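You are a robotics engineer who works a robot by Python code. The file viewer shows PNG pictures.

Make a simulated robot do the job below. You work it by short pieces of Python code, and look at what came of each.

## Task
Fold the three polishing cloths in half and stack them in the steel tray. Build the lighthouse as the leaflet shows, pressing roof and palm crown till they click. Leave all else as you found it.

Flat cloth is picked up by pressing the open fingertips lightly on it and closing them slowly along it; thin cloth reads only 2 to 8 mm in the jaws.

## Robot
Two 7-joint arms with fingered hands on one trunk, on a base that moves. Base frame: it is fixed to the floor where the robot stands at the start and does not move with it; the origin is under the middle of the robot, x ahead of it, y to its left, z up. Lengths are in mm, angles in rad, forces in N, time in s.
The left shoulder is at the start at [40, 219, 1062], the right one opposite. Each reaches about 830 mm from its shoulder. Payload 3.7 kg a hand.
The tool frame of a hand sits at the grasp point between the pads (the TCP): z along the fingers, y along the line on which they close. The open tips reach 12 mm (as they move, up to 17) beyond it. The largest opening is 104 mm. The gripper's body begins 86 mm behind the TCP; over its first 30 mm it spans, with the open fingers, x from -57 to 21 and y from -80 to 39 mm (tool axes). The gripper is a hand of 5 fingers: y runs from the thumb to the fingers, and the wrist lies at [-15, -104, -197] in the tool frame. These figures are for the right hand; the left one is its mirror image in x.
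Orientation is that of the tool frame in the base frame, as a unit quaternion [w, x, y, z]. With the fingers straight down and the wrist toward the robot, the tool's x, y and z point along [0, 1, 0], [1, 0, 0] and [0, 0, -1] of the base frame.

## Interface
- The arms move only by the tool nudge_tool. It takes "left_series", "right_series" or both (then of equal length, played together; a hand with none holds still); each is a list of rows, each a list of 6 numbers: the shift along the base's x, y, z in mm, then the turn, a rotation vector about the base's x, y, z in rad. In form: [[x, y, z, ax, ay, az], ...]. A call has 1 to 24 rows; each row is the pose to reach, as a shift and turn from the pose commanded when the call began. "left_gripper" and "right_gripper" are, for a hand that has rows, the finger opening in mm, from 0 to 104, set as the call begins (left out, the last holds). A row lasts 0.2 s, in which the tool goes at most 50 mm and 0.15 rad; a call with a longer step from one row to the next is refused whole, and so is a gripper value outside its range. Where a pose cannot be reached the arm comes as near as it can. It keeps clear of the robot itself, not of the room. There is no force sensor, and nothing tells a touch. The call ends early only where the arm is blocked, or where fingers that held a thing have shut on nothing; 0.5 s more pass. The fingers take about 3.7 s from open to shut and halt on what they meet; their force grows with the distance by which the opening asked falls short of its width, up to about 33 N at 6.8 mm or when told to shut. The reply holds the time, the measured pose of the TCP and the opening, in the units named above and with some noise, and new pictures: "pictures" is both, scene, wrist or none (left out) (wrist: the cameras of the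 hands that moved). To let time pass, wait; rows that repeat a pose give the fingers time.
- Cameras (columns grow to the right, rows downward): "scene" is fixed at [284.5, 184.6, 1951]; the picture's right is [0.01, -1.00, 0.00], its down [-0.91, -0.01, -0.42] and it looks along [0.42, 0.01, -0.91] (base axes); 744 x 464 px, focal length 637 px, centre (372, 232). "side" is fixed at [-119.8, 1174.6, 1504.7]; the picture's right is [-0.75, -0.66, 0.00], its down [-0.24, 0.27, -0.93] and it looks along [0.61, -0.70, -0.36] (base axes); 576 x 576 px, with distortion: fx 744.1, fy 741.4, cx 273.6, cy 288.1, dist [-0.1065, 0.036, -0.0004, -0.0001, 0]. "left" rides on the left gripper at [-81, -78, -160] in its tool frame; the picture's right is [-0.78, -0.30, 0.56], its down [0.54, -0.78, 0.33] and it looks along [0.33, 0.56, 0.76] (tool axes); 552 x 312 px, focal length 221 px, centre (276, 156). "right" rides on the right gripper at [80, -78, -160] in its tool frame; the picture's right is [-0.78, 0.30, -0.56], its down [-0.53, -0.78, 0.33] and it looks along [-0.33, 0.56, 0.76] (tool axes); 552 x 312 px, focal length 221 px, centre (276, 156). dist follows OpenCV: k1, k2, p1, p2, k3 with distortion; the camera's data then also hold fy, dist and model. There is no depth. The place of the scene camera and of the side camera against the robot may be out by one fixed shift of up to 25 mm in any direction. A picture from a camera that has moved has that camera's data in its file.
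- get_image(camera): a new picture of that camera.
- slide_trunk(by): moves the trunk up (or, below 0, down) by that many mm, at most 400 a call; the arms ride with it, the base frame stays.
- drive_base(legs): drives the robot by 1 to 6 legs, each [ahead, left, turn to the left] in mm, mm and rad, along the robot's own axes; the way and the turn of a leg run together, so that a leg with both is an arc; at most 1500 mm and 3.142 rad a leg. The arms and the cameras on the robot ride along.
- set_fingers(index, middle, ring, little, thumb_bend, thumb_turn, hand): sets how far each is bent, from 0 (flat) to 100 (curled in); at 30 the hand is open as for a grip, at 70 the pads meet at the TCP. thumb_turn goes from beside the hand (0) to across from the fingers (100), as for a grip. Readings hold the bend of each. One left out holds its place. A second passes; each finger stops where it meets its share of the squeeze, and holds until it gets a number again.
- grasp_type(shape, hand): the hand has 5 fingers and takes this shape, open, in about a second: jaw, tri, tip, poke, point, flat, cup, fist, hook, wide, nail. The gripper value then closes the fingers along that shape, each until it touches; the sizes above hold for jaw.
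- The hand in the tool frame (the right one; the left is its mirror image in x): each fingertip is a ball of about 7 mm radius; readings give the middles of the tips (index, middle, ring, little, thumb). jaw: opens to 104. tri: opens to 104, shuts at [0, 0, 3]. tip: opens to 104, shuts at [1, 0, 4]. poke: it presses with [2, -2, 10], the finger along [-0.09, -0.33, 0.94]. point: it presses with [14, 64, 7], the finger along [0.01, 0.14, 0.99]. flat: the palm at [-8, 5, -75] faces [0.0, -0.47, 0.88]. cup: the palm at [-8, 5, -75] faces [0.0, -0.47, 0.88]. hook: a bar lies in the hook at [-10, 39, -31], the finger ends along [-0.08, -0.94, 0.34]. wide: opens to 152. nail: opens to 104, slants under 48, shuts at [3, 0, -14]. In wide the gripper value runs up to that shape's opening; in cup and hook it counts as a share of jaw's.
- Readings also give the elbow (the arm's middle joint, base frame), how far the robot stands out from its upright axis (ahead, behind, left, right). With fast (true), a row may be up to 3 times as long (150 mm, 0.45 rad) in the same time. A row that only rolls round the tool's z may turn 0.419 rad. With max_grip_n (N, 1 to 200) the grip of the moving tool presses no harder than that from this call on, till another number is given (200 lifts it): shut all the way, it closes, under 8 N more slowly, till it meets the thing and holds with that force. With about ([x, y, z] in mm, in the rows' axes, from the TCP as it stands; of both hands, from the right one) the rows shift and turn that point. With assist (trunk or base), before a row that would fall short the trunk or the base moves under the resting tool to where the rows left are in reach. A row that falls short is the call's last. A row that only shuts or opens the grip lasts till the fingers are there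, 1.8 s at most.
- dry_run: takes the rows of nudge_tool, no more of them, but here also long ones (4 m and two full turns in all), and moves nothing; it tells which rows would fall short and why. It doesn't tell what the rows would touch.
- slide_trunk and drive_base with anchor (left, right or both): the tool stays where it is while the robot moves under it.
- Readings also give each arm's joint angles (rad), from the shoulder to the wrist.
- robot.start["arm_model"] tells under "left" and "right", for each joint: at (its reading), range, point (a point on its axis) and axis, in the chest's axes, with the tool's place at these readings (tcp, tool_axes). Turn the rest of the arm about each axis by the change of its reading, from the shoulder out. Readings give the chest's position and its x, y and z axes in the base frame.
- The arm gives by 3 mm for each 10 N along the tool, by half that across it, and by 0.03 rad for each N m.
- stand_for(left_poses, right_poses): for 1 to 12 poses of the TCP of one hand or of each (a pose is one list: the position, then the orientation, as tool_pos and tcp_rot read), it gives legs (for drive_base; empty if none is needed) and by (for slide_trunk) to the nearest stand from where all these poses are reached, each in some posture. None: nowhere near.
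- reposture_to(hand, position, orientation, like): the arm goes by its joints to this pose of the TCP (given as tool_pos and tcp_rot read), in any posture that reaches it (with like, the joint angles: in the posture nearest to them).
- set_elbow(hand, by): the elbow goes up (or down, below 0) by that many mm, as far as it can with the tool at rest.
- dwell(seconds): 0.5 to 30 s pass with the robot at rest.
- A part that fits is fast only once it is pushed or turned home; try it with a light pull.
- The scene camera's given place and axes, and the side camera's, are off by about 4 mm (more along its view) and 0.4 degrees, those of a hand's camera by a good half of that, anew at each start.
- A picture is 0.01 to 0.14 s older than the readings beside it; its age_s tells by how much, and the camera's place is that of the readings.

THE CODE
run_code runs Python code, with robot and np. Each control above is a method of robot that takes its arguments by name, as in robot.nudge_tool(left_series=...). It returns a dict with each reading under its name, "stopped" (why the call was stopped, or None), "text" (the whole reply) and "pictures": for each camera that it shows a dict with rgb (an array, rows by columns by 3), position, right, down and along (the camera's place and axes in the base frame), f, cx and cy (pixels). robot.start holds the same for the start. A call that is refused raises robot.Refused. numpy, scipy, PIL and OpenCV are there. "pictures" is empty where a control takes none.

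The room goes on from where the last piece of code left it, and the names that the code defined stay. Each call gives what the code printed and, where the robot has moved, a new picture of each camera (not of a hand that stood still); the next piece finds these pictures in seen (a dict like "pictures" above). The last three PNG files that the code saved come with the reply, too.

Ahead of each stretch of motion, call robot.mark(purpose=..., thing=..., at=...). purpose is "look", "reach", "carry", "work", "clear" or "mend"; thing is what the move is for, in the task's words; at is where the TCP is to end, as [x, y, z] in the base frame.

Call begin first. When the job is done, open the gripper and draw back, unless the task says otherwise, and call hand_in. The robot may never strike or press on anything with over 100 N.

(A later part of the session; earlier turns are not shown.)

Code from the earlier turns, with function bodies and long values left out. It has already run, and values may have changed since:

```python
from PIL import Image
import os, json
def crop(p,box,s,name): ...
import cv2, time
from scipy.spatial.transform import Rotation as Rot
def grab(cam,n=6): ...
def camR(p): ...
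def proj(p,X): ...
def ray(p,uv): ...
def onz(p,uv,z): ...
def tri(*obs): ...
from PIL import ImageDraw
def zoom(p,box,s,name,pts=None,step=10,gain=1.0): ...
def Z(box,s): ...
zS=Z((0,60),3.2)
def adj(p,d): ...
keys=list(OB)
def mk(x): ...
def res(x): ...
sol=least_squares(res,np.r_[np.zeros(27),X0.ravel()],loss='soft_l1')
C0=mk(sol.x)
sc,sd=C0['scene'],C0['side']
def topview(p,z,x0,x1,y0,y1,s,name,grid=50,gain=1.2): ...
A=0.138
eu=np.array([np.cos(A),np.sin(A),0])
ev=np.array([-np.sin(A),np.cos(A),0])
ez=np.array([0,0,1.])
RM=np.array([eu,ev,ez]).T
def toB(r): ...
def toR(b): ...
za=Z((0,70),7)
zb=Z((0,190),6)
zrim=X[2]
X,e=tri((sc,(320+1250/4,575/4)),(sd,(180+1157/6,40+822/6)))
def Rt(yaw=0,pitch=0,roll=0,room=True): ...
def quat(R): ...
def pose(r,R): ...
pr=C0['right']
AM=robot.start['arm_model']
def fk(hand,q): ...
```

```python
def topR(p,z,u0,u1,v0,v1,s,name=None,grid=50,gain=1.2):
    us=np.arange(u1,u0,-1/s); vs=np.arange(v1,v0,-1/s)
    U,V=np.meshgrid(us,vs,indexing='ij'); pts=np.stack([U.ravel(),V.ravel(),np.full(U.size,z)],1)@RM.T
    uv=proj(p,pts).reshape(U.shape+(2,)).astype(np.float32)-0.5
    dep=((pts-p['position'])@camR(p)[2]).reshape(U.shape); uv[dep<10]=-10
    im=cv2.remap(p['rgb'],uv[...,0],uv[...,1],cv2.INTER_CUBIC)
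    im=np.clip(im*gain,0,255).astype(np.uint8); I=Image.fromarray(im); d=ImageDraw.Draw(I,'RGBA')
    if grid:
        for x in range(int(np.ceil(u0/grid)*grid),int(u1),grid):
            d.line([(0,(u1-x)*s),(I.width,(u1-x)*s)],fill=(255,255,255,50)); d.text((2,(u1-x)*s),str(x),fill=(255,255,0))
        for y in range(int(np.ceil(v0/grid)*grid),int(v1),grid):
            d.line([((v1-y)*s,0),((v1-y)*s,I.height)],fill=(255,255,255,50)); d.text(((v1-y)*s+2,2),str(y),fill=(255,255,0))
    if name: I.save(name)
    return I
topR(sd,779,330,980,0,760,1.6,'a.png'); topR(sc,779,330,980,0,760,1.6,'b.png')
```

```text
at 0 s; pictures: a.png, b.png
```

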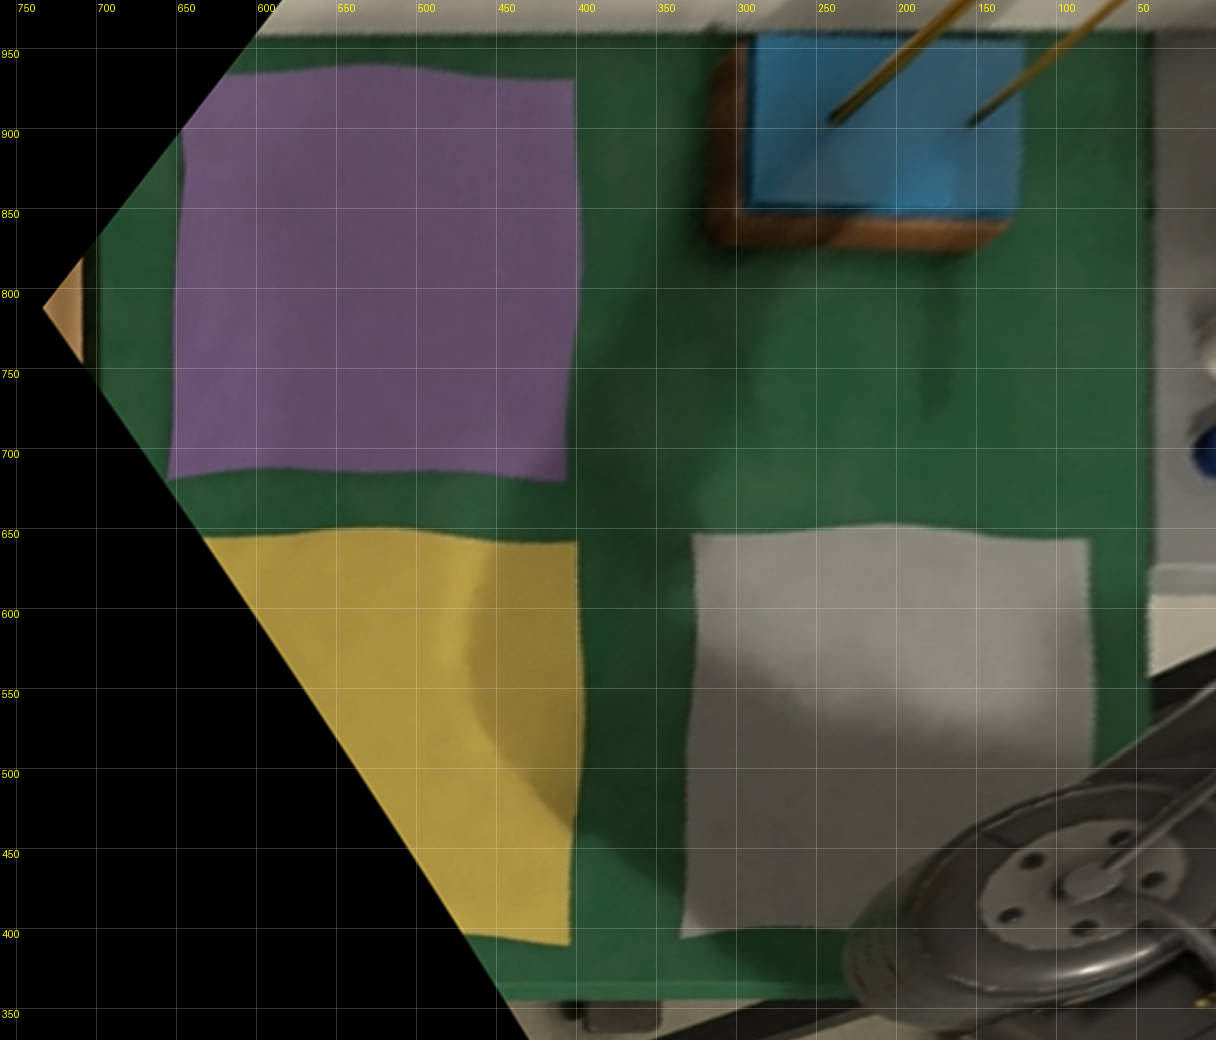

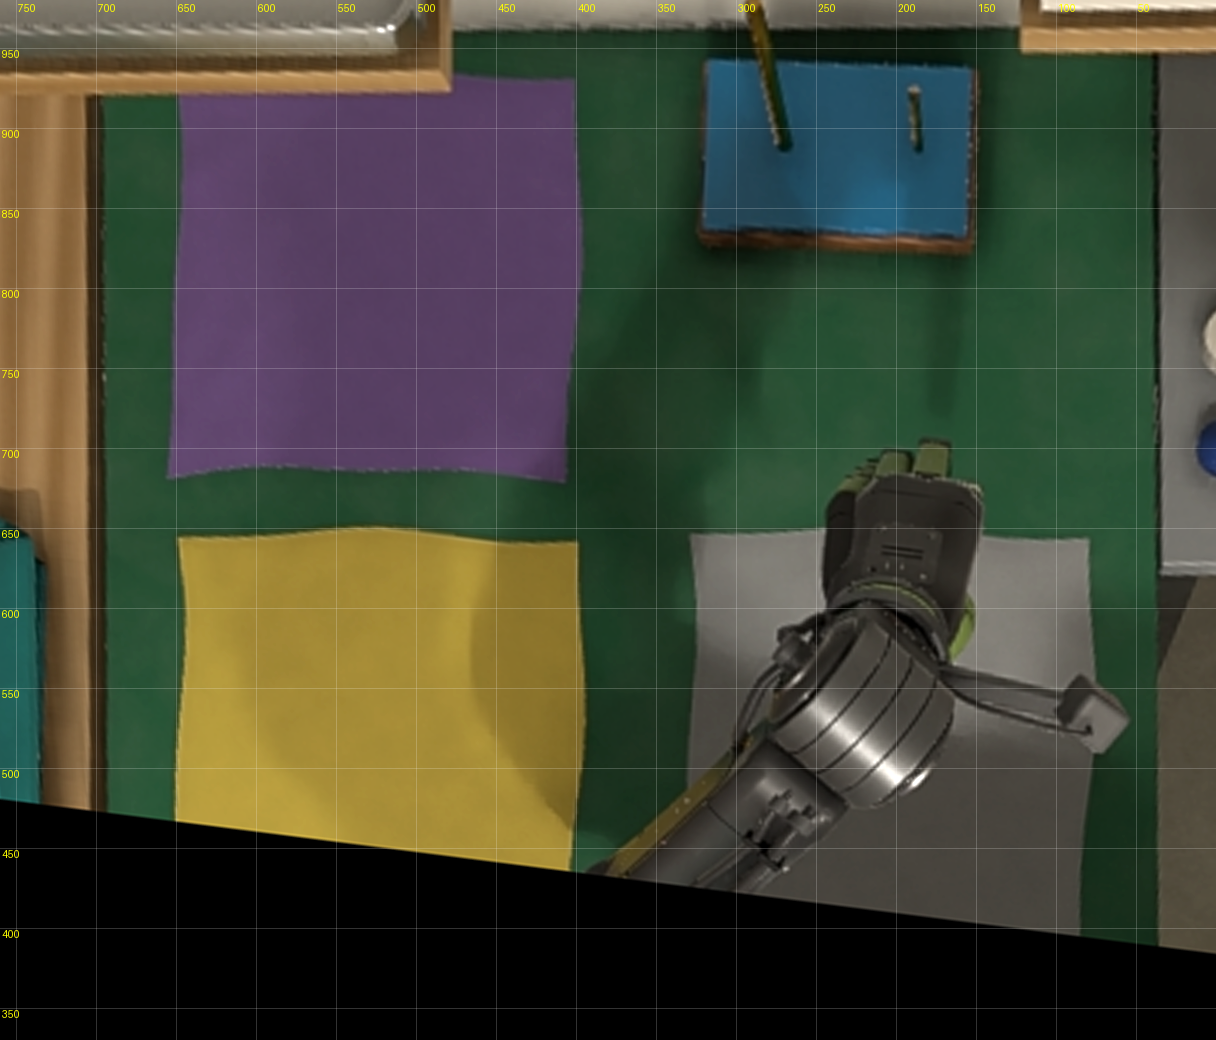

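```python
from scipy.spatial.transform import Slerp
from scipy.interpolate import PchipInterpolator
def rq(q): return Rot.from_quat([q[1],q[2],q[3],q[0]])
CMD={}; LAST=[None]
def read(n=5):
    rs=[robot.get_image(camera='scene') for i in range(n)]
    return rs
r=robot.get_image(camera='scene'); print([k for k in r])
def sync(r,hands=('left','right')):
    for h in hands: CMD[h]=(np.array(r[h+'_tool_pos'],float),rq(r[h+'_tcp_rot']))
def show(r,hands=('left','right')):
    LAST[0]=r
    print('t',r.get('time'),'stopped',r['stopped'],'base',r.get('robot x, y, heading'),'chest',r.get('chest position'))
    for h in hands:
        if h+'_tool_pos' not in r: continue
        p=np.array(r[h+'_tool_pos']); s=''
        if h in CMD: s='err %s rot %s'%(toR(p-CMD[h][0]).round(1),toR((rq(r[h+'_tcp_rot'])*CMD[h][1].inv()).as_rotvec()).round(3))
        print(h,'room',toR(p).round(1),s,'w',r[h+'_width'],'elbow',toR(r[h+'_elbow']).round(0),'q',r[h+'_joint angles'])
        print('   bend',r[h+'_bend'],'tips',r[h+'_fingertips'])
def drive_to(u,v,hd,r=None,**kw):
    r=r or LAST[0]; x,y,th=r['robot x, y, heading']; tgt=toB([u,v,0]); d=np.array([tgt[0]-x,tgt[1]-y]); dth=hd+A-th
    a=th+dth/2; c,s=np.cos(a),np.sin(a); k=1/np.sinc(dth/2/np.pi)
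    return [float(k*(c*d[0]+s*d[1])),float(k*(-s*d[0]+c*d[1])),float(dth)]
def path(wps,vmax=35,wmax=0.1,nmin=3,n=None,ease=True):
    """wps: dict hand-> list of (room pos, Rot); smooth path through them from CMD"""
    H=list(wps); m=len(wps[H[0]])
    Ps={h:np.array([CMD[h][0]]+[toB(w[0]) for w in wps[h]]) for h in H}
    Rs={h:[CMD[h][1]]+[w[1] for w in wps[h]] for h in H}
    seg=[max(max(np.linalg.norm(Ps[h][i+1]-Ps[h][i])/vmax,(Rs[h][i+1]*Rs[h][i].inv()).magnitude()/wmax,1e-3) for h in H) for i in range(m)]
    s=np.r_[0,np.cumsum(seg)]
    N=n or max(nmin,int(np.ceil(s[-1]*(1.3 if ease else 1))))
    t=np.arange(1,N+1)/N
    if ease:
        a=0.23; vm=1/(1-a)
        t=np.where(t<a,vm*t*t/(2*a),np.where(t>1-a,1-vm*(1-t)**2/(2*a),vm*(t-a/2)))
    t=np.clip(t*s[-1],0,s[-1]); out={}
    for h in H:
        P=toR(Ps[h]); pp=PchipInterpolator(s,P)(t)@RM.T if m>1 else Ps[h][0]+np.outer(t/s[-1],Ps[h][1]-Ps[h][0])
        rr=Slerp(s,Rot.concatenate(Rs[h]))(t); out[h]=[(pp[i],rr[i]) for i in range(N)]
    return out
def rows(h,L): return [[float(x) for x in np.r_[p-CMD[h][0],(R*CMD[h][1].inv()).as_rotvec()]] for p,R in L]
def play(pl,grip=None,pictures='none',quiet=False,**kw):
    N=len(next(iter(pl.values()))); i=0; nc=int(np.ceil(N/24)); step=int(np.ceil(N/nc))
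    while i<N:
        a={}
        for h in pl:
            a[h+'_series']=rows(h,pl[h][i:i+step])
            if grip is not None and i==0:
                g=grip[h] if isinstance(grip,dict) else grip
                if g is not None: a[h+'_gripper']=g
        if pictures!='none' and i+step>=N: a['pictures']=pictures
        r=robot.nudge_tool(**a,**kw)
        for h in pl: CMD[h]=pl[h][min(i+step,N)-1]
        i+=step; LAST[0]=r
        if r['stopped']: print('STOPPED',r['text'][:600]); break
    if not quiet: show(r,list(pl))
    return r
def go(wps,grip=None,vmax=35,wmax=0.1,n=None,nmin=3,ease=True,**kw): return play(path(wps,vmax,wmax,nmin,n,ease),grip,**kw)
def dry(wps):
    r=robot.dry_run(**{h+'_series':rows(h,[(toB(p),R) for p,R in wps[h]]) for h in wps}); print(r['text']); return r
def mark(purpose,thing,at): robot.mark(purpose=purpose,thing=thing,at=[round(float(x),1) for x in toB(at)])
LAST[0]=robot.start
leg=drive_to(45,205,0); print(leg)
mark('reach','grey polishing cloth',[521,205,790])
r=robot.drive_base(legs=[leg]); sync(r); show(r); print(r['text'])
```

```text
['stopped', 'text', 'taken', 'pictures']
[31.08422862715836, 209.15252573025694, 0.137]
t 2.3 stopped None base [17.0, 208.9, 0.139] chest [19.1, 211.4, 1061.5]
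left room [581.5 453.3 931.7] err [0. 0. 0.] rot [0. 0. 0.] w 103.5 elbow [304. 632. 959.] q [1.061, 0.744, -0.613, 1.852, 0.853, -1.737, 0.648]
   bend [30.0, 30.0, 30.0, 30.0, 30.0, 97.0] tips [[-5.9, 58.1, 2.3], [11.9, 58.5, 3.9], [28.4, 60.2, -0.4], [42.7, 56.8, -18.9], [0.1, -58.4, 1.8]]
right room [571.4  88.6 933.4] err [0. 0. 0.] rot [0. 0. 0.] w 103.7 elbow [ 357. -170. 1008.] q [1.335, 0.572, -1.035, 1.876, -2.269, 1.731, -2.103]
   bend [30.0, 30.0, 30.0, 30.0, 30.0, 97.0] tips [[5.9, 57.5, 3.2], [-10.8, 58.8, 4.5], [-28.1, 59.3, 0.3], [-42.9, 57.3, -19.2], [0.2, -58.6, 2.0]]
time: 2.3
left_tool_pos: [513.6, 529.0, 931.7]
left_tcp_rot: [-0.002, 0.657, 0.754, -0.004]
left_width: 103.5
left_shape: jaw
left_bend: [30.0, 30.0, 30.0, 30.0, 30.0, 97.0]
left_fingertips: [[-5.9, 58.1, 2.3], [11.9, 58.5, 3.9], [28.4, 60.2, -0.4], [42.7, 56.8, -18.9], [0.1, -58.4, 1.8]]
left_joint angles: [1.061, 0.744, -0.613, 1.852, 0.853, -1.737, 0.648]
left_elbow: [213.9, 668.0, 959.2]
right_tool_pos: [553.8, 166.4, 933.4]
right_tcp_rot: [0.003, 0.656, 0.755, 0.001]
right_width: 103.7
right_shape: jaw
right_bend: [30.0, 30.0, 30.0, 30.0, 30.0, 97.0]
right_fingertips: [[5.9, 57.5, 3.2], [-10.8, 58.8, 4.5], [-28.1, 59.3, 0.3], [-42.9, 57.3, -19.2], [0.2, -58.6, 2.0]]
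right_joint angles: [1.335, 0.572, -1.035, 1.876, -2.269, 1.731, -2.103]
right_elbow: [376.9, -119.0, 1007.9]
trunk travel left (down, up): [-299.0, 172.0]
robot x, y, heading: [17.0, 208.9, 0.139]
stands out: [610.0, 400.0, 500.0, 450.0]
chest position: [19.1, 211.4, 1061.5]
chest axes: [[0.9903, 0.1392, -0.0022], [-0.1392, 0.9903, -0.0006], [0.0021, 0.0009, 1.0]]
at 2 s; pictures: scene, right, left, side
```

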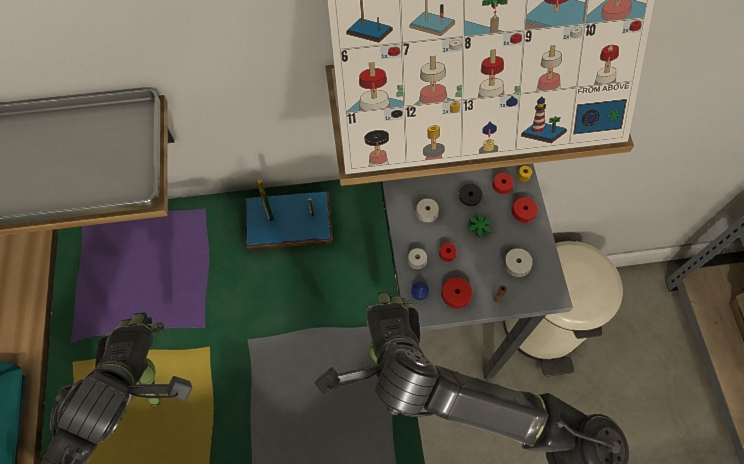

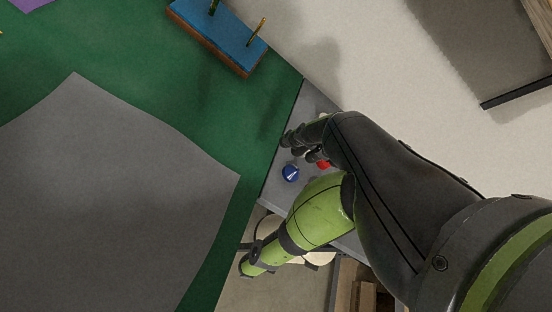

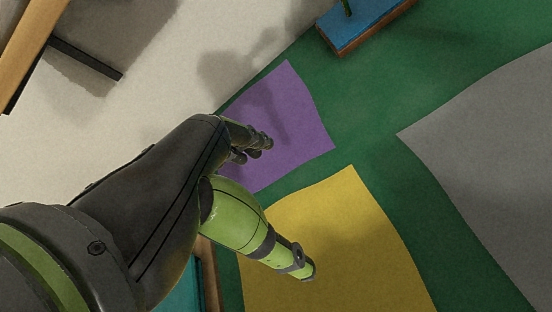

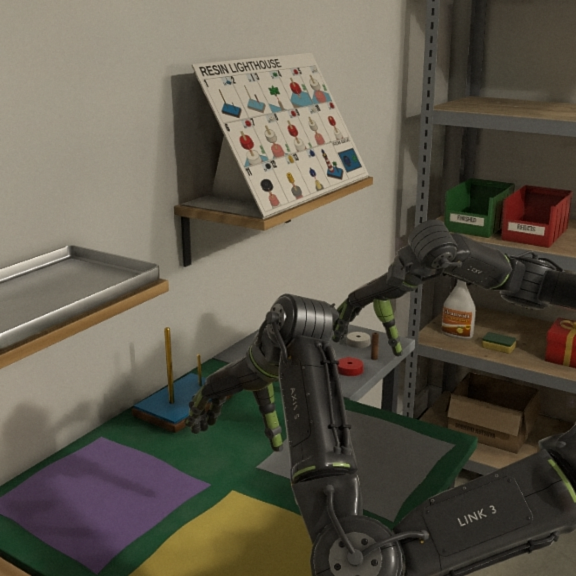

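```python
def fix(p,c):
    q=dict(C0[c]); q['rgb']=p['rgb']; return q
def gfix(c,n=6): return fix(grab(c,n),c)
S1={c:grab(c,6) for c in ['scene','side','left','right']}
topR(fix(S1['side'],'side'),779,330,700,0,450,2.5,'a.png')
st=set()
for v in [600,700,800,900]:
    for u in [600,680,740,800]:
        r=robot.stand_for(left_poses=[pose([u,v+100,790],Rt())],right_poses=[pose([u,v-100,790],Rt())])
        L=r.get('legs'); print(v,u,None if not L else ([45+L[0][0],205+L[0][1]],L[1:]),r.get('by'),end=' | ')
    print()
RL=Rt(-0.1,0,-0.15); RR=Rt(0.1,0,0.15)
dry({'left':[([523,299,830],RL),([523,299,790],RL)],'right':[([520,109,830],RR),([520,109,790],RR)]})
for R,p,c in ((RL,[523,299,790],[-81,-78,-160]),(RR,[520,109,790],[80,-78,-160])): print(np.array(p)+toR(R.apply(c)))
```

```text
600 600 ([120.0, 355.0], []) 0.0 | 600 680 ([195.0, 355.0], []) 0.0 | 600 740 ([270.0, 355.0], []) 0.0 | 600 800 ([345.0, 355.0], []) 0.0 | 
700 600 ([195.0, 430.0], []) 0.0 | 700 680 ([270.0, 355.0], [[0.0, 0.0, 0.262]]) 0.0 | 700 740 ([345.0, 355.0], [[0.0, 0.0, 0.262]]) 0.0 | 700 800 ([345.0, 355.0], [[0.0, 0.0, 0.262]]) 0.0 | 
800 600 ([120.0, 580.0], []) 0.0 | 800 680 ([120.0, 580.0], [[0.0, 0.0, 0.262]]) 0.0 | 800 740 ([120.0, 580.0], []) 0.0 | 800 800 ([345.0, 355.0], [[0.0, 0.0, 0.524]]) 100.0 | 
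900 600 ([120.0, 580.0], [[0.0, 0.0, 0.262]]) 0.0 | 900 680 ([120.0, 580.0], [[0.0, 0.0, 0.262]]) 0.0 | 900 740 None None | 900 800 None None | 
every row is in reach
left fingertips at the last pose, as now bent (base frame): [[534.0, 363.0, 789.0], [534.0, 380.0, 786.0], [535.0, 397.0, 787.0], [531.0, 415.0, 804.0], [417.0, 365.0, 789.0]]
right fingertips at the last pose, as now bent (base frame): [[554.0, 199.0, 789.0], [559.0, 183.0, 785.0], [563.0, 166.0, 787.0], [565.0, 148.0, 803.0], [442.0, 165.0, 789.0]]
[439.781 250.887 960.308]
[436.88  156.129 960.158]
at 2 s; pictures: scene, side, a.png
```

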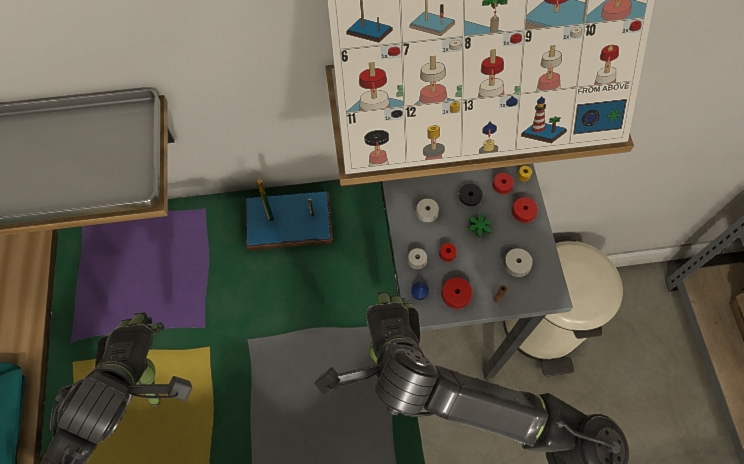

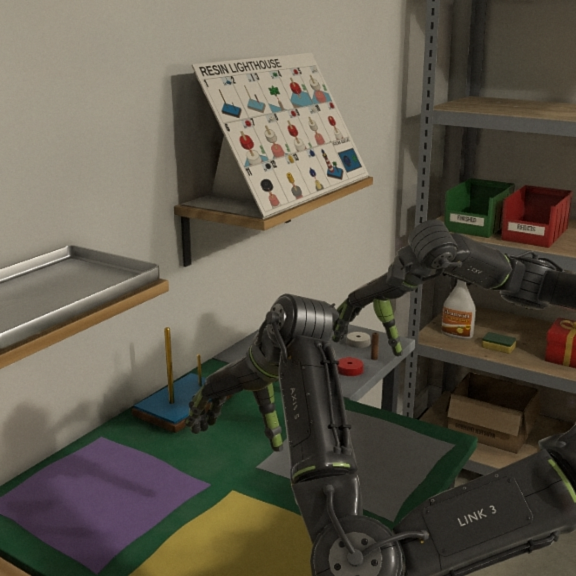

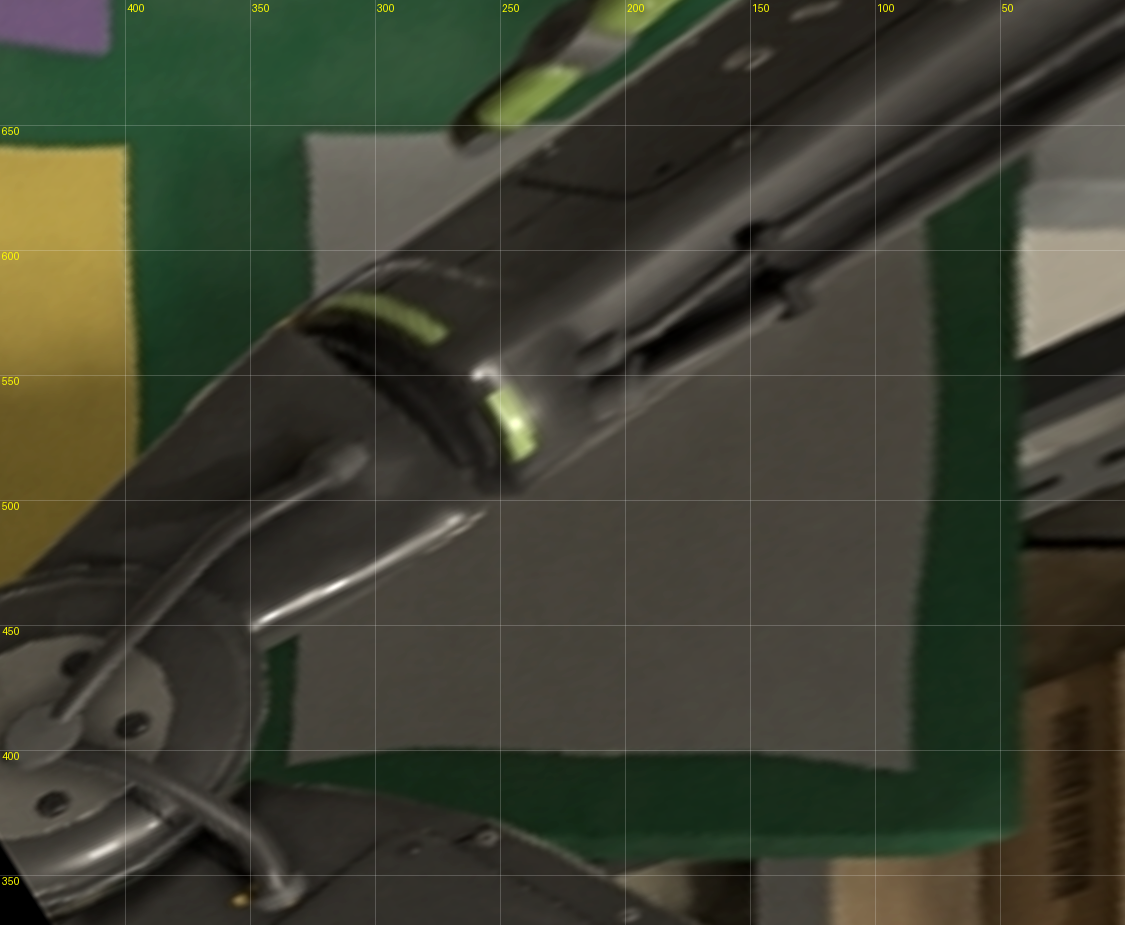

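```python
mark('reach','grey polishing cloth',[523,299,808])
r=go({'left':[([535,325,865],Rt(-0.08,0,-0.12)),([523,299,808],RL)],'right':[([528,106,865],Rt(0.08,0,0.12)),([519,109,808],RR)]},grip=60)
def tipsR(r,h):
    return toR(np.array(r[h+'_tool_pos'])+rq(r[h+'_tcp_rot']).apply(r[h+'_fingertips']))
for h in ('left','right'): print(tipsR(r,h).round(1))
```

```text
t 5.3 stopped None base [17.0, 208.9, 0.139] chest [18.8, 210.5, 1061.8]
left room [522.3 298.7 809.3] err [-0.7 -0.3  1.3] rot [ 0.001 -0.004 -0.001] w 58.4 elbow [287. 579. 871.] q [0.764, 0.55, -0.796, 2.065, 0.579, -1.578, 0.934]
   bend [47.0, 47.0, 47.0, 47.0, 49.0, 100.0] tips [[-6.2, 36.8, 4.3], [10.5, 36.7, 4.2], [27.2, 37.2, 0.1], [41.9, 39.2, -11.6], [-0.7, -38.0, 2.8]]
right room [518.6 108.4 808.9] err [-0.4 -0.6  0.9] rot [-0.005 -0.    -0.004] w 58.8 elbow [ 303. -207.  935.] q [1.007, 0.716, -1.11, 2.084, -2.435, 1.419, -1.99]
   bend [47.0, 47.0, 47.0, 47.0, 49.0, 100.0] tips [[5.0, 36.3, 4.1], [-10.6, 37.1, 4.4], [-27.6, 38.3, -0.3], [-41.7, 38.7, -11.9], [0.5, -38.3, 3.3]]
[[558.2 288.3 806.1]
 [559.8 304.7 803.7]
 [562.  321.7 805.3]
 [565.6 337.7 814.7]
 [484.3 301.4 806.5]]
[[554.2 117.4 805.6]
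 [556.5 102.2 803. ]
 [559.4  84.8 805.2]
 [561.3  69.3 814.6]
 [480.4 105.7 805.7]]
at 5 s; pictures: scene, right, left, side
```

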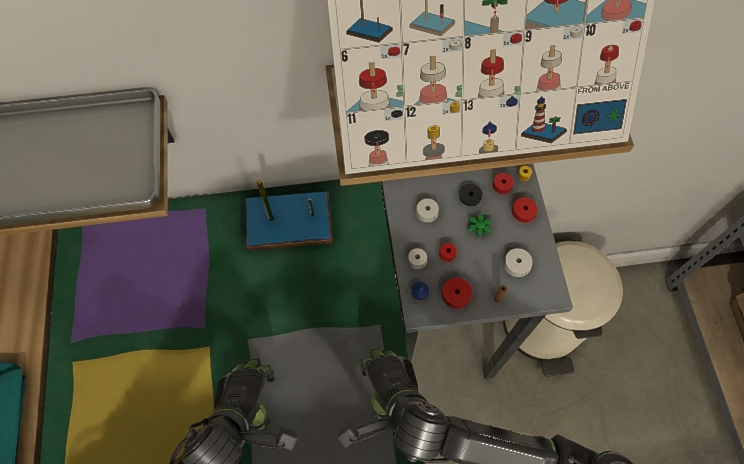

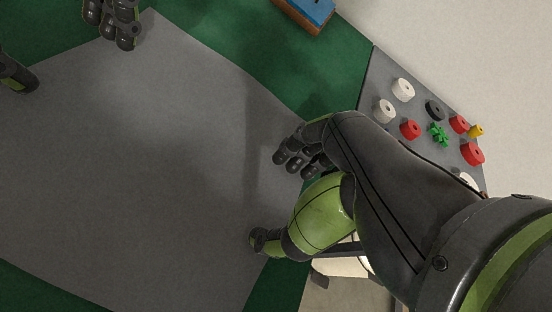

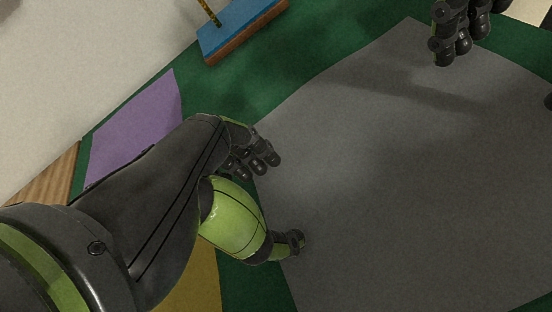

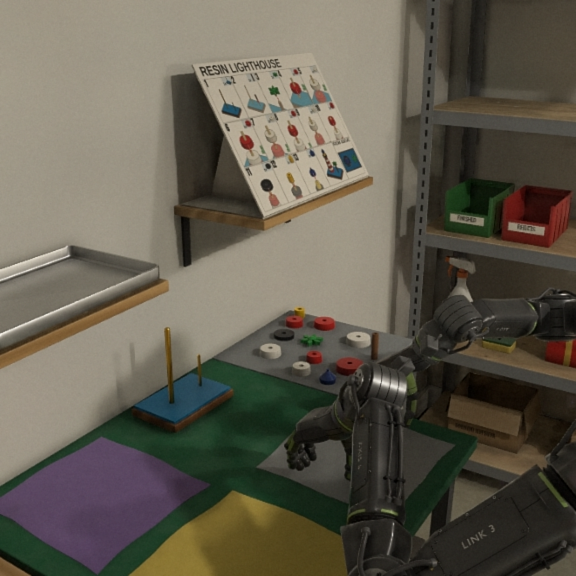

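```python
S2={c:grab(c,4) for c in ['left','right']}
a=topR(S2['left'],779.5,370,700,40,370,2.2); b=topR(S2['right'],779.5,370,700,40,370,2.2)
I=Image.new('RGB',(a.width*2,a.height)); I.paste(a,(0,0)); I.paste(b,(a.width,0)); I.save('a.png')
```

```text
at 5 s; pictures: a.png
```

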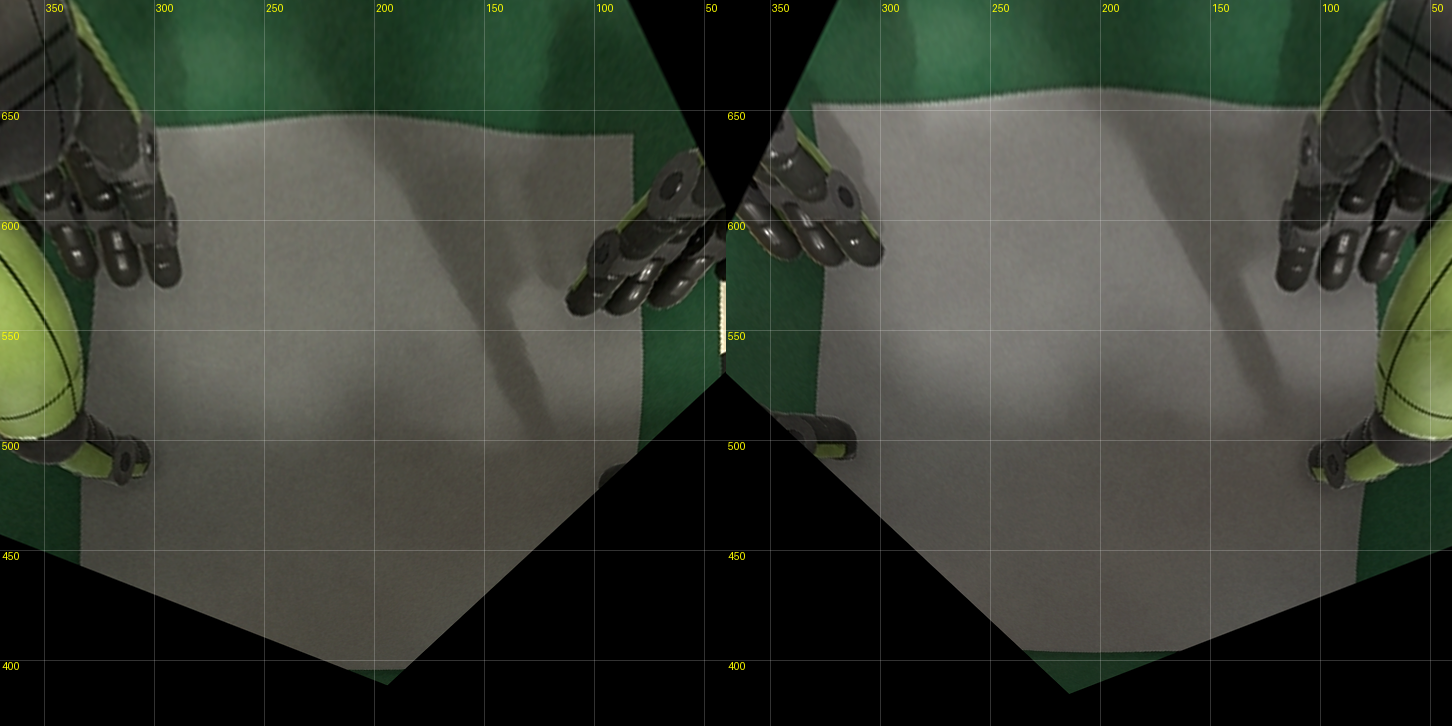

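```python
r=LAST[0]
T=np.vstack([tipsR(r,'left'),tipsR(r,'right')])@RM.T
zoom(S2['left'],(220,0,552,280),4.4,'a.png',pts=proj(S2['left'],T),gain=1.8)
zoom(S2['right'],(0,0,340,280),4.4,'b.png',pts=proj(S2['right'],T),gain=1.8)
s=gfix('scene'); zoom(s,(190,330,450,464),5.5,'c.png',pts=proj(s,np.vstack([T,S2['left']['position'],S2['right']['position']])),gain=1.8)
```

```text
at 5 s; pictures: a.png, b.png, c.png
```

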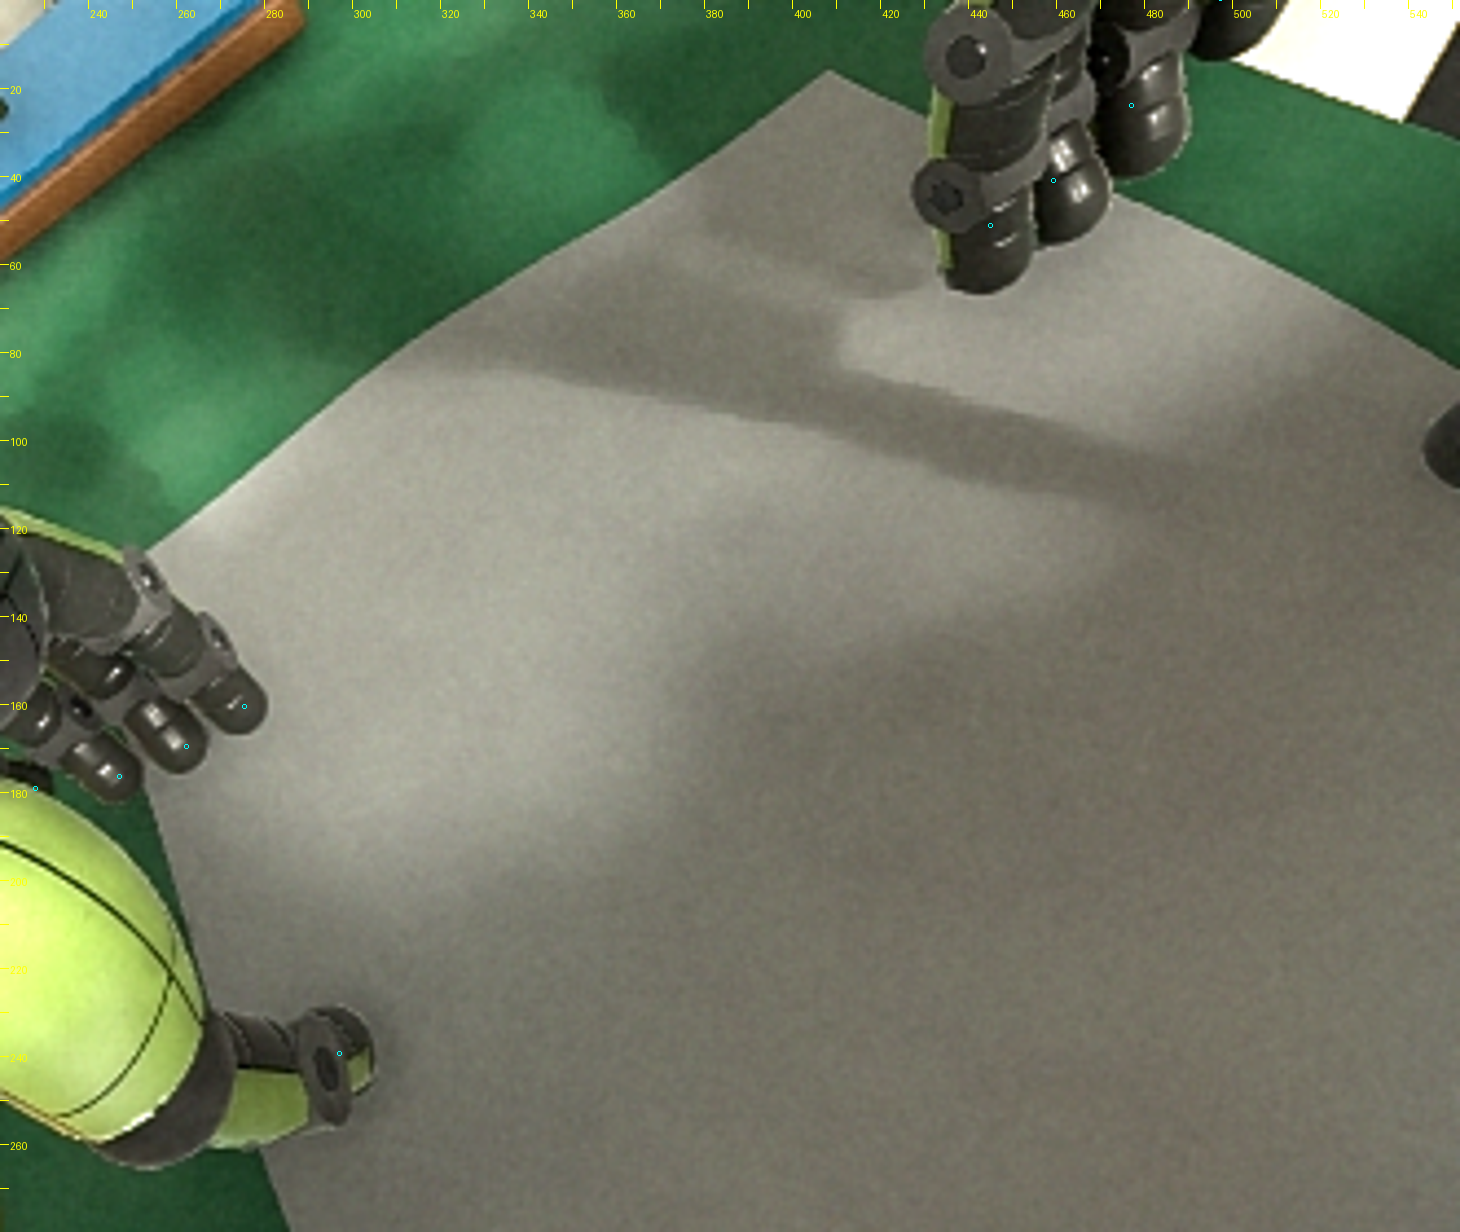

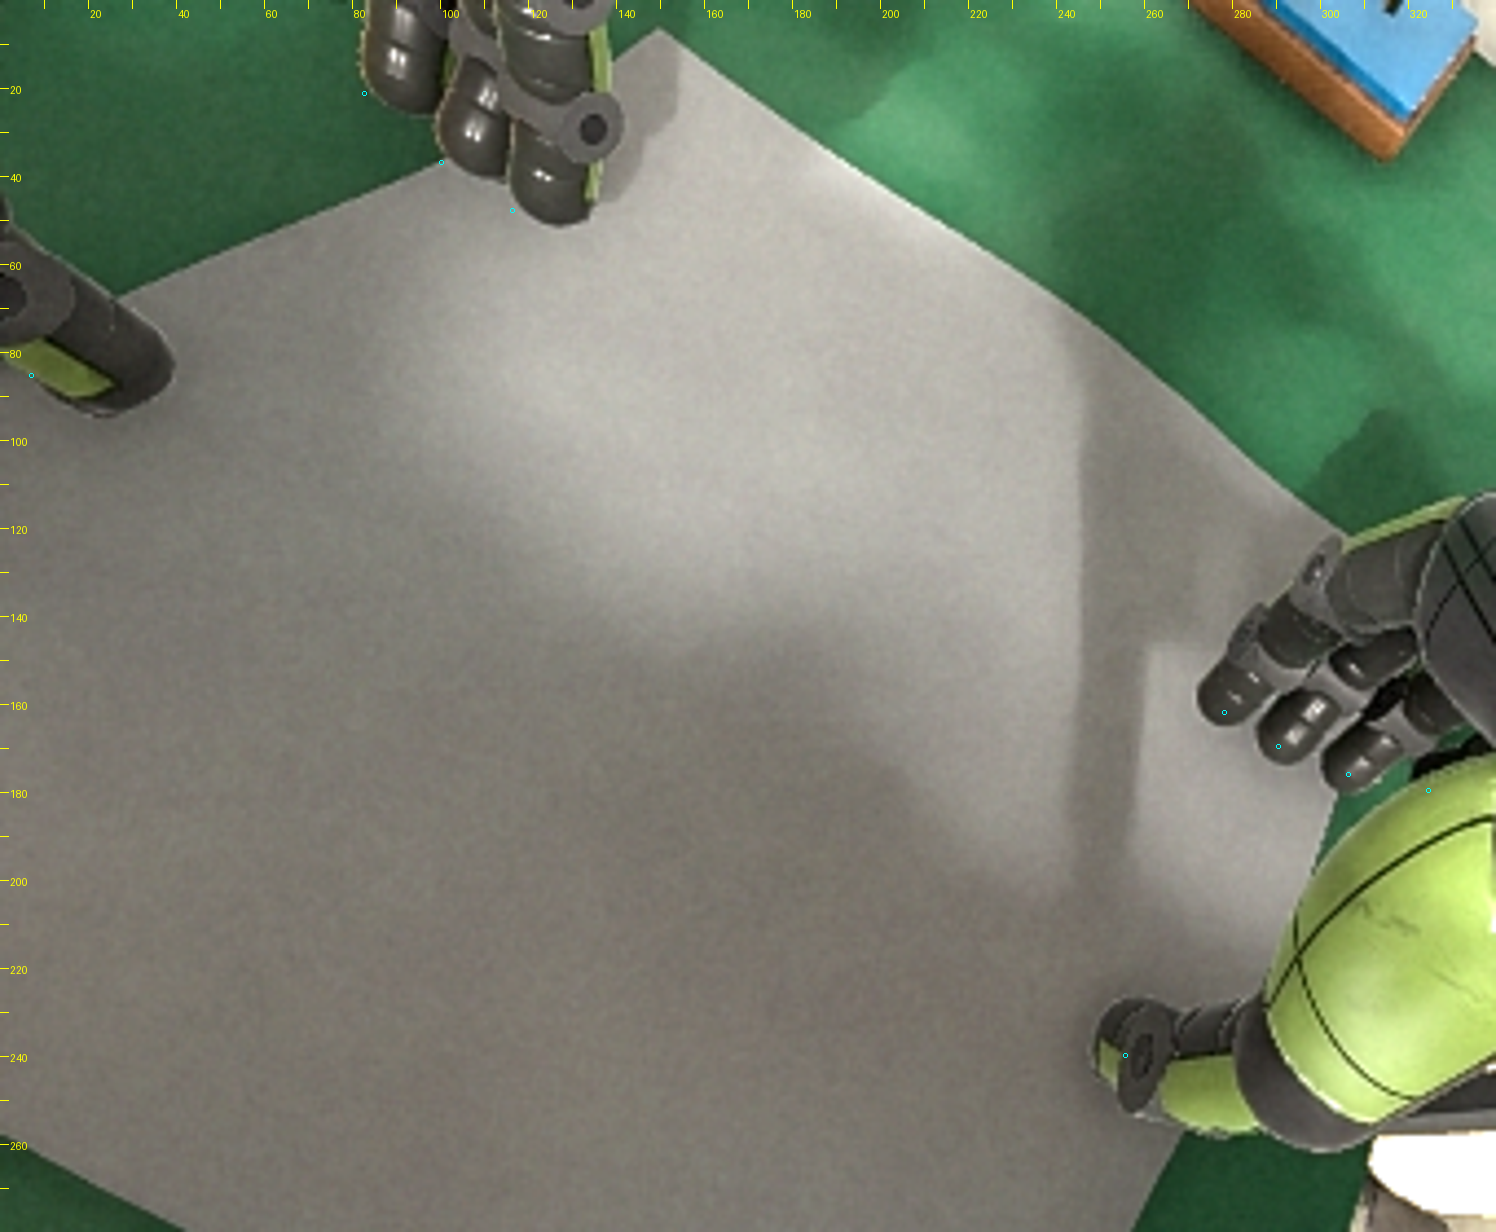

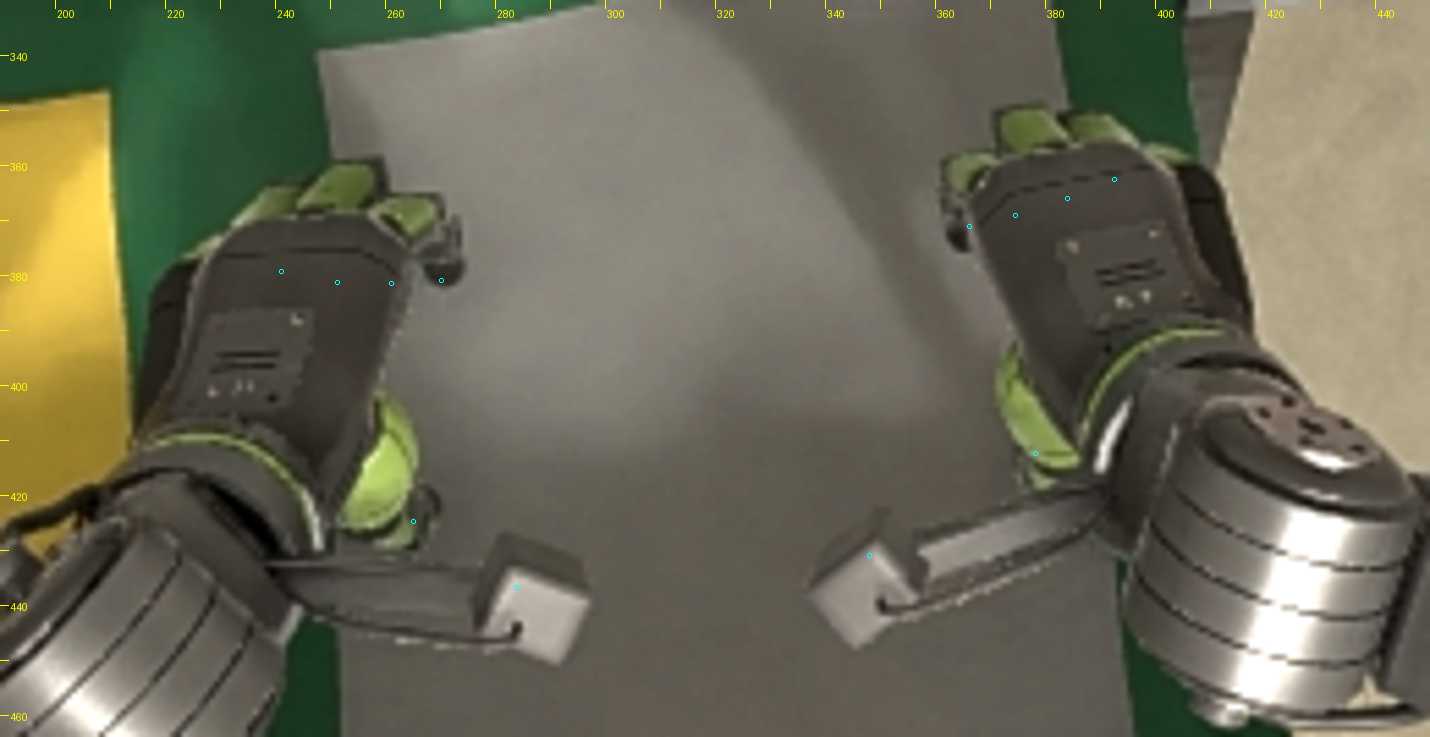

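```python
RL=Rt(-0.1,0.025,-0.15); RR=Rt(0.1,0.025,0.15)
mark('reach','grey polishing cloth',[520,298,789])
r=go({'left':[([520.3,297,789],RL)],'right':[([523,110,789],RR)]},n=4)
for h in ('left','right'): print(tipsR(r,h).round(1))
```

```text
t 6.5 stopped None base [17.0, 208.9, 0.139] chest [18.4, 210.3, 1061.9]
left room [519.1 296.3 790.8] err [-1.2 -0.7  1.8] rot [-0.001 -0.001 -0.003] w 58.4 elbow [277. 581. 862.] q [0.712, 0.559, -0.819, 2.073, 0.518, -1.522, 0.942]
   bend [47.0, 47.0, 47.0, 47.0, 49.0, 100.0] tips [[-6.2, 36.8, 4.3], [10.5, 36.7, 4.2], [27.2, 37.2, 0.1], [41.9, 39.2, -11.6], [-0.7, -38.0, 2.8]]
right room [522.3 109.2 791.5] err [-0.7 -0.8  2.5] rot [-0.002 -0.002  0.001] w 59.0 elbow [ 296. -207.  923.] q [0.951, 0.712, -1.11, 2.07, -2.508, 1.372, -1.995]
   bend [47.0, 47.0, 47.0, 47.0, 49.0, 100.0] tips [[5.0, 36.3, 4.1], [-11.9, 36.6, 3.1], [-27.6, 38.3, -0.3], [-41.7, 38.7, -11.9], [0.5, -38.3, 3.3]]
[[555.1 285.9 788.4]
 [556.7 302.4 786. ]
 [558.9 319.4 787.6]
 [562.2 335.4 797. ]
 [481.3 299.  787.2]]
[[557.9 118.3 789.1]
 [559.9 101.5 787.6]
 [563.1  85.7 788.7]
 [564.8  70.1 798.1]
 [484.2 106.5 787.3]]
at 7 s; pictures: scene, right, left, side
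```

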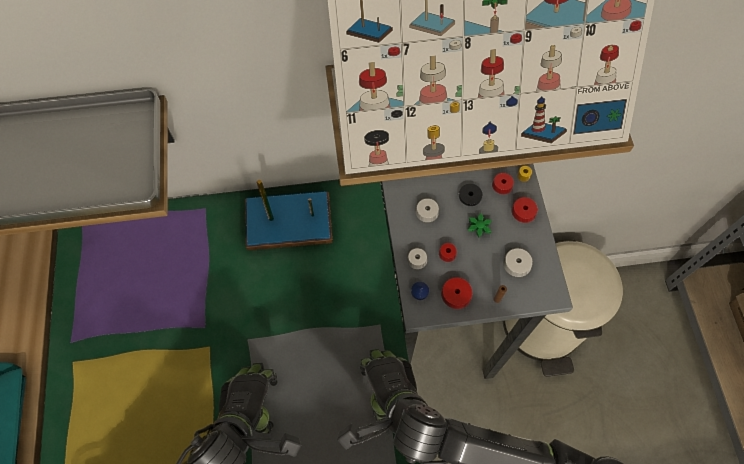

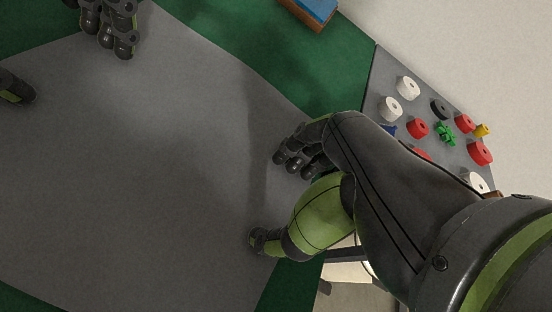

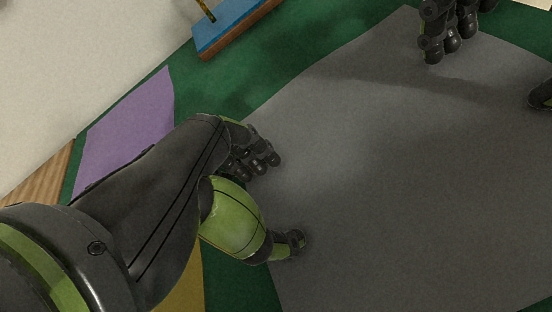

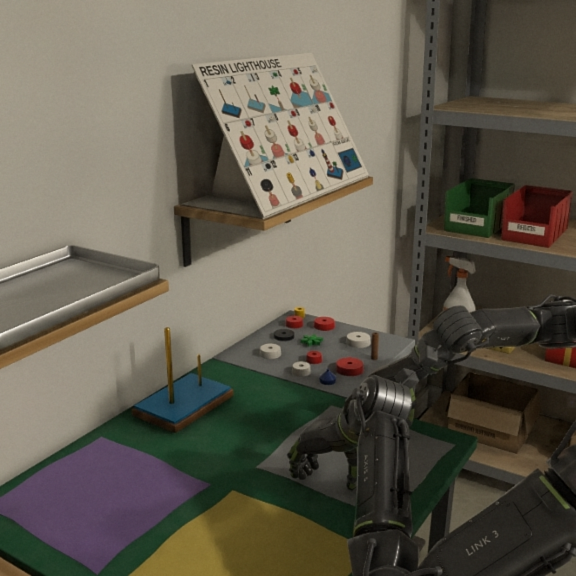

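```python
mark('work','grey polishing cloth',[520,297,786])
r=go({'left':[([520.3,297,786],RL)],'right':[([523,110,787.3],RR)]},n=1)
el=r['left_tool_pos'][2]-786; er=r['right_tool_pos'][2]-787.3
def hold(hands,n): return {h:[CMD[h]]*n for h in hands}
if el>2.6 and er>2.6:
    r=play(hold(['left','right'],10),grip=0)
```

```text
t 6.9 stopped None base [17.0, 208.9, 0.139] chest [17.9, 210.5, 1061.7]
left room [518.8 296.2 790.1] err [-1.5 -0.8  4.1] rot [-0.001 -0.001 -0.003] w 58.2 elbow [276. 582. 861.] q [0.71, 0.559, -0.819, 2.072, 0.517, -1.518, 0.942]
   bend [47.0, 47.0, 47.0, 47.0, 50.0, 100.0] tips [[-6.2, 36.8, 4.3], [10.5, 36.7, 4.2], [27.2, 37.2, 0.1], [41.9, 39.2, -11.6], [-0.7, -38.0, 2.8]]
right room [522.6 109.2 791.6] err [-0.4 -0.8  4.3] rot [-0.002 -0.004  0.001] w 59.4 elbow [ 296. -207.  923.] q [0.949, 0.712, -1.112, 2.07, -2.513, 1.37, -1.995]
   bend [47.0, 47.0, 47.0, 47.0, 48.0, 100.0] tips [[5.0, 36.3, 4.1], [-10.4, 36.6, 3.7], [-27.6, 38.3, -0.3], [-41.7, 38.7, -11.9], [0.5, -38.3, 3.3]]
t 12.1 stopped None base [17.0, 208.9, 0.139] chest [18.1, 210.6, 1061.6]
left room [519.2 295.9 789.9] err [-1.1 -1.1  3.9] rot [ 0.002 -0.004 -0.006] w 0.0 elbow [277. 581. 861.] q [0.71, 0.559, -0.82, 2.072, 0.515, -1.517, 0.941]
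   bend [71.0, 72.0, 72.0, 72.0, 64.0, 100.0] tips [[-7.3, -0.9, 3.3], [10.8, 0.7, 2.0], [27.1, 0.4, 0.4], [42.8, 0.6, -12.1], [0.5, -10.4, -0.4]]
right room [522.6 110.  790.4] err [-0.4 -0.   3.1] rot [-0.001 -0.003  0.005] w 5.2 elbow [ 296. -206.  922.] q [0.949, 0.71, -1.114, 2.066, -2.512, 1.367, -1.998]
   bend [73.0, 55.0, 71.0, 68.0, 70.0, 100.0] tips [[5.3, -6.4, -0.3], [-11.9, 26.6, 1.6], [-27.5, 3.5, -2.5], [-41.7, 11.6, -12.1], [-5.6, 15.0, -4.5]]
at 12 s; pictures: scene, right, left, side
```

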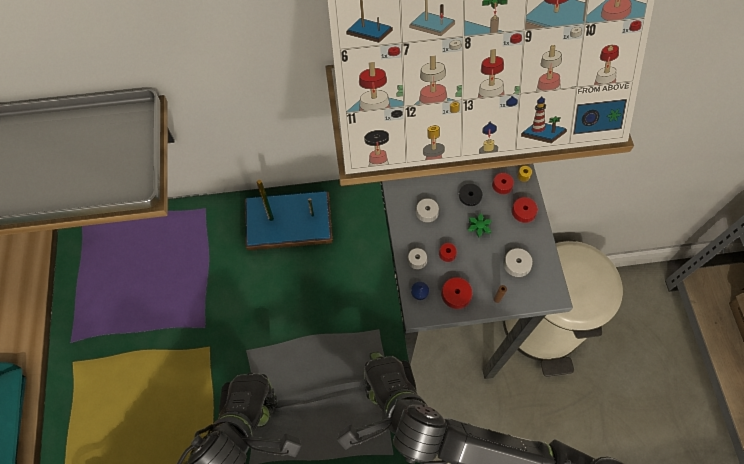

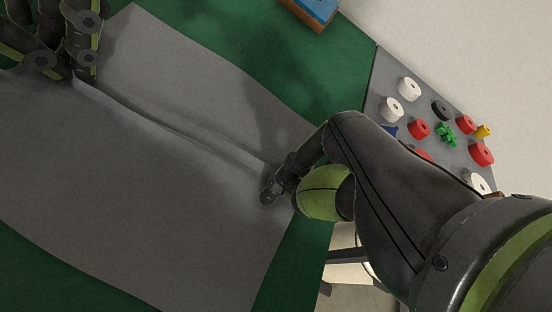

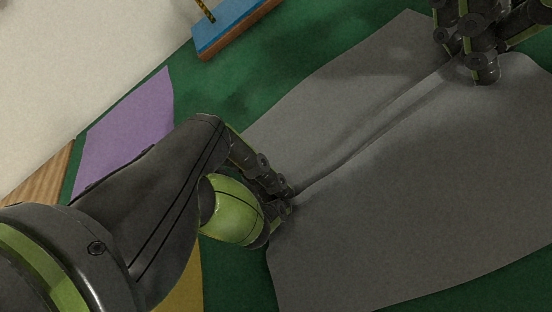

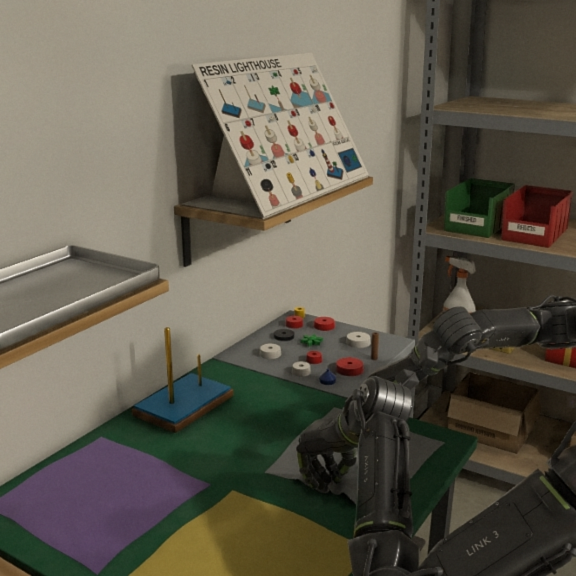

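```python
S3={c:grab(c,4) for c in ['left','right']}
def side2(a,b,name):
    I=Image.new('RGB',(a.width+b.width,max(a.height,b.height))); I.paste(a,(0,0)); I.paste(b,(a.width,0)); I.save(name)
side2(topR(S3['left'],779.5,370,700,40,370,2.2,gain=1.6),topR(S3['right'],779.5,370,700,40,370,2.2,gain=1.6),'a.png')
side2(zoom(S3['left'],(220,130,350,260),6,'t.png',gain=2.2),zoom(S3['right'],(20,0,150,130),6,'t.png',gain=2.2),'b.png')
side2(zoom(S3['right'],(210,120,340,250),6,'t.png',gain=2.2),zoom(S3['left'],(410,0,540,130),6,'t.png',gain=2.2),'c.png')
os.remove('t.png')
```

```text
at 12 s; pictures: a.png, b.png, c.png
```

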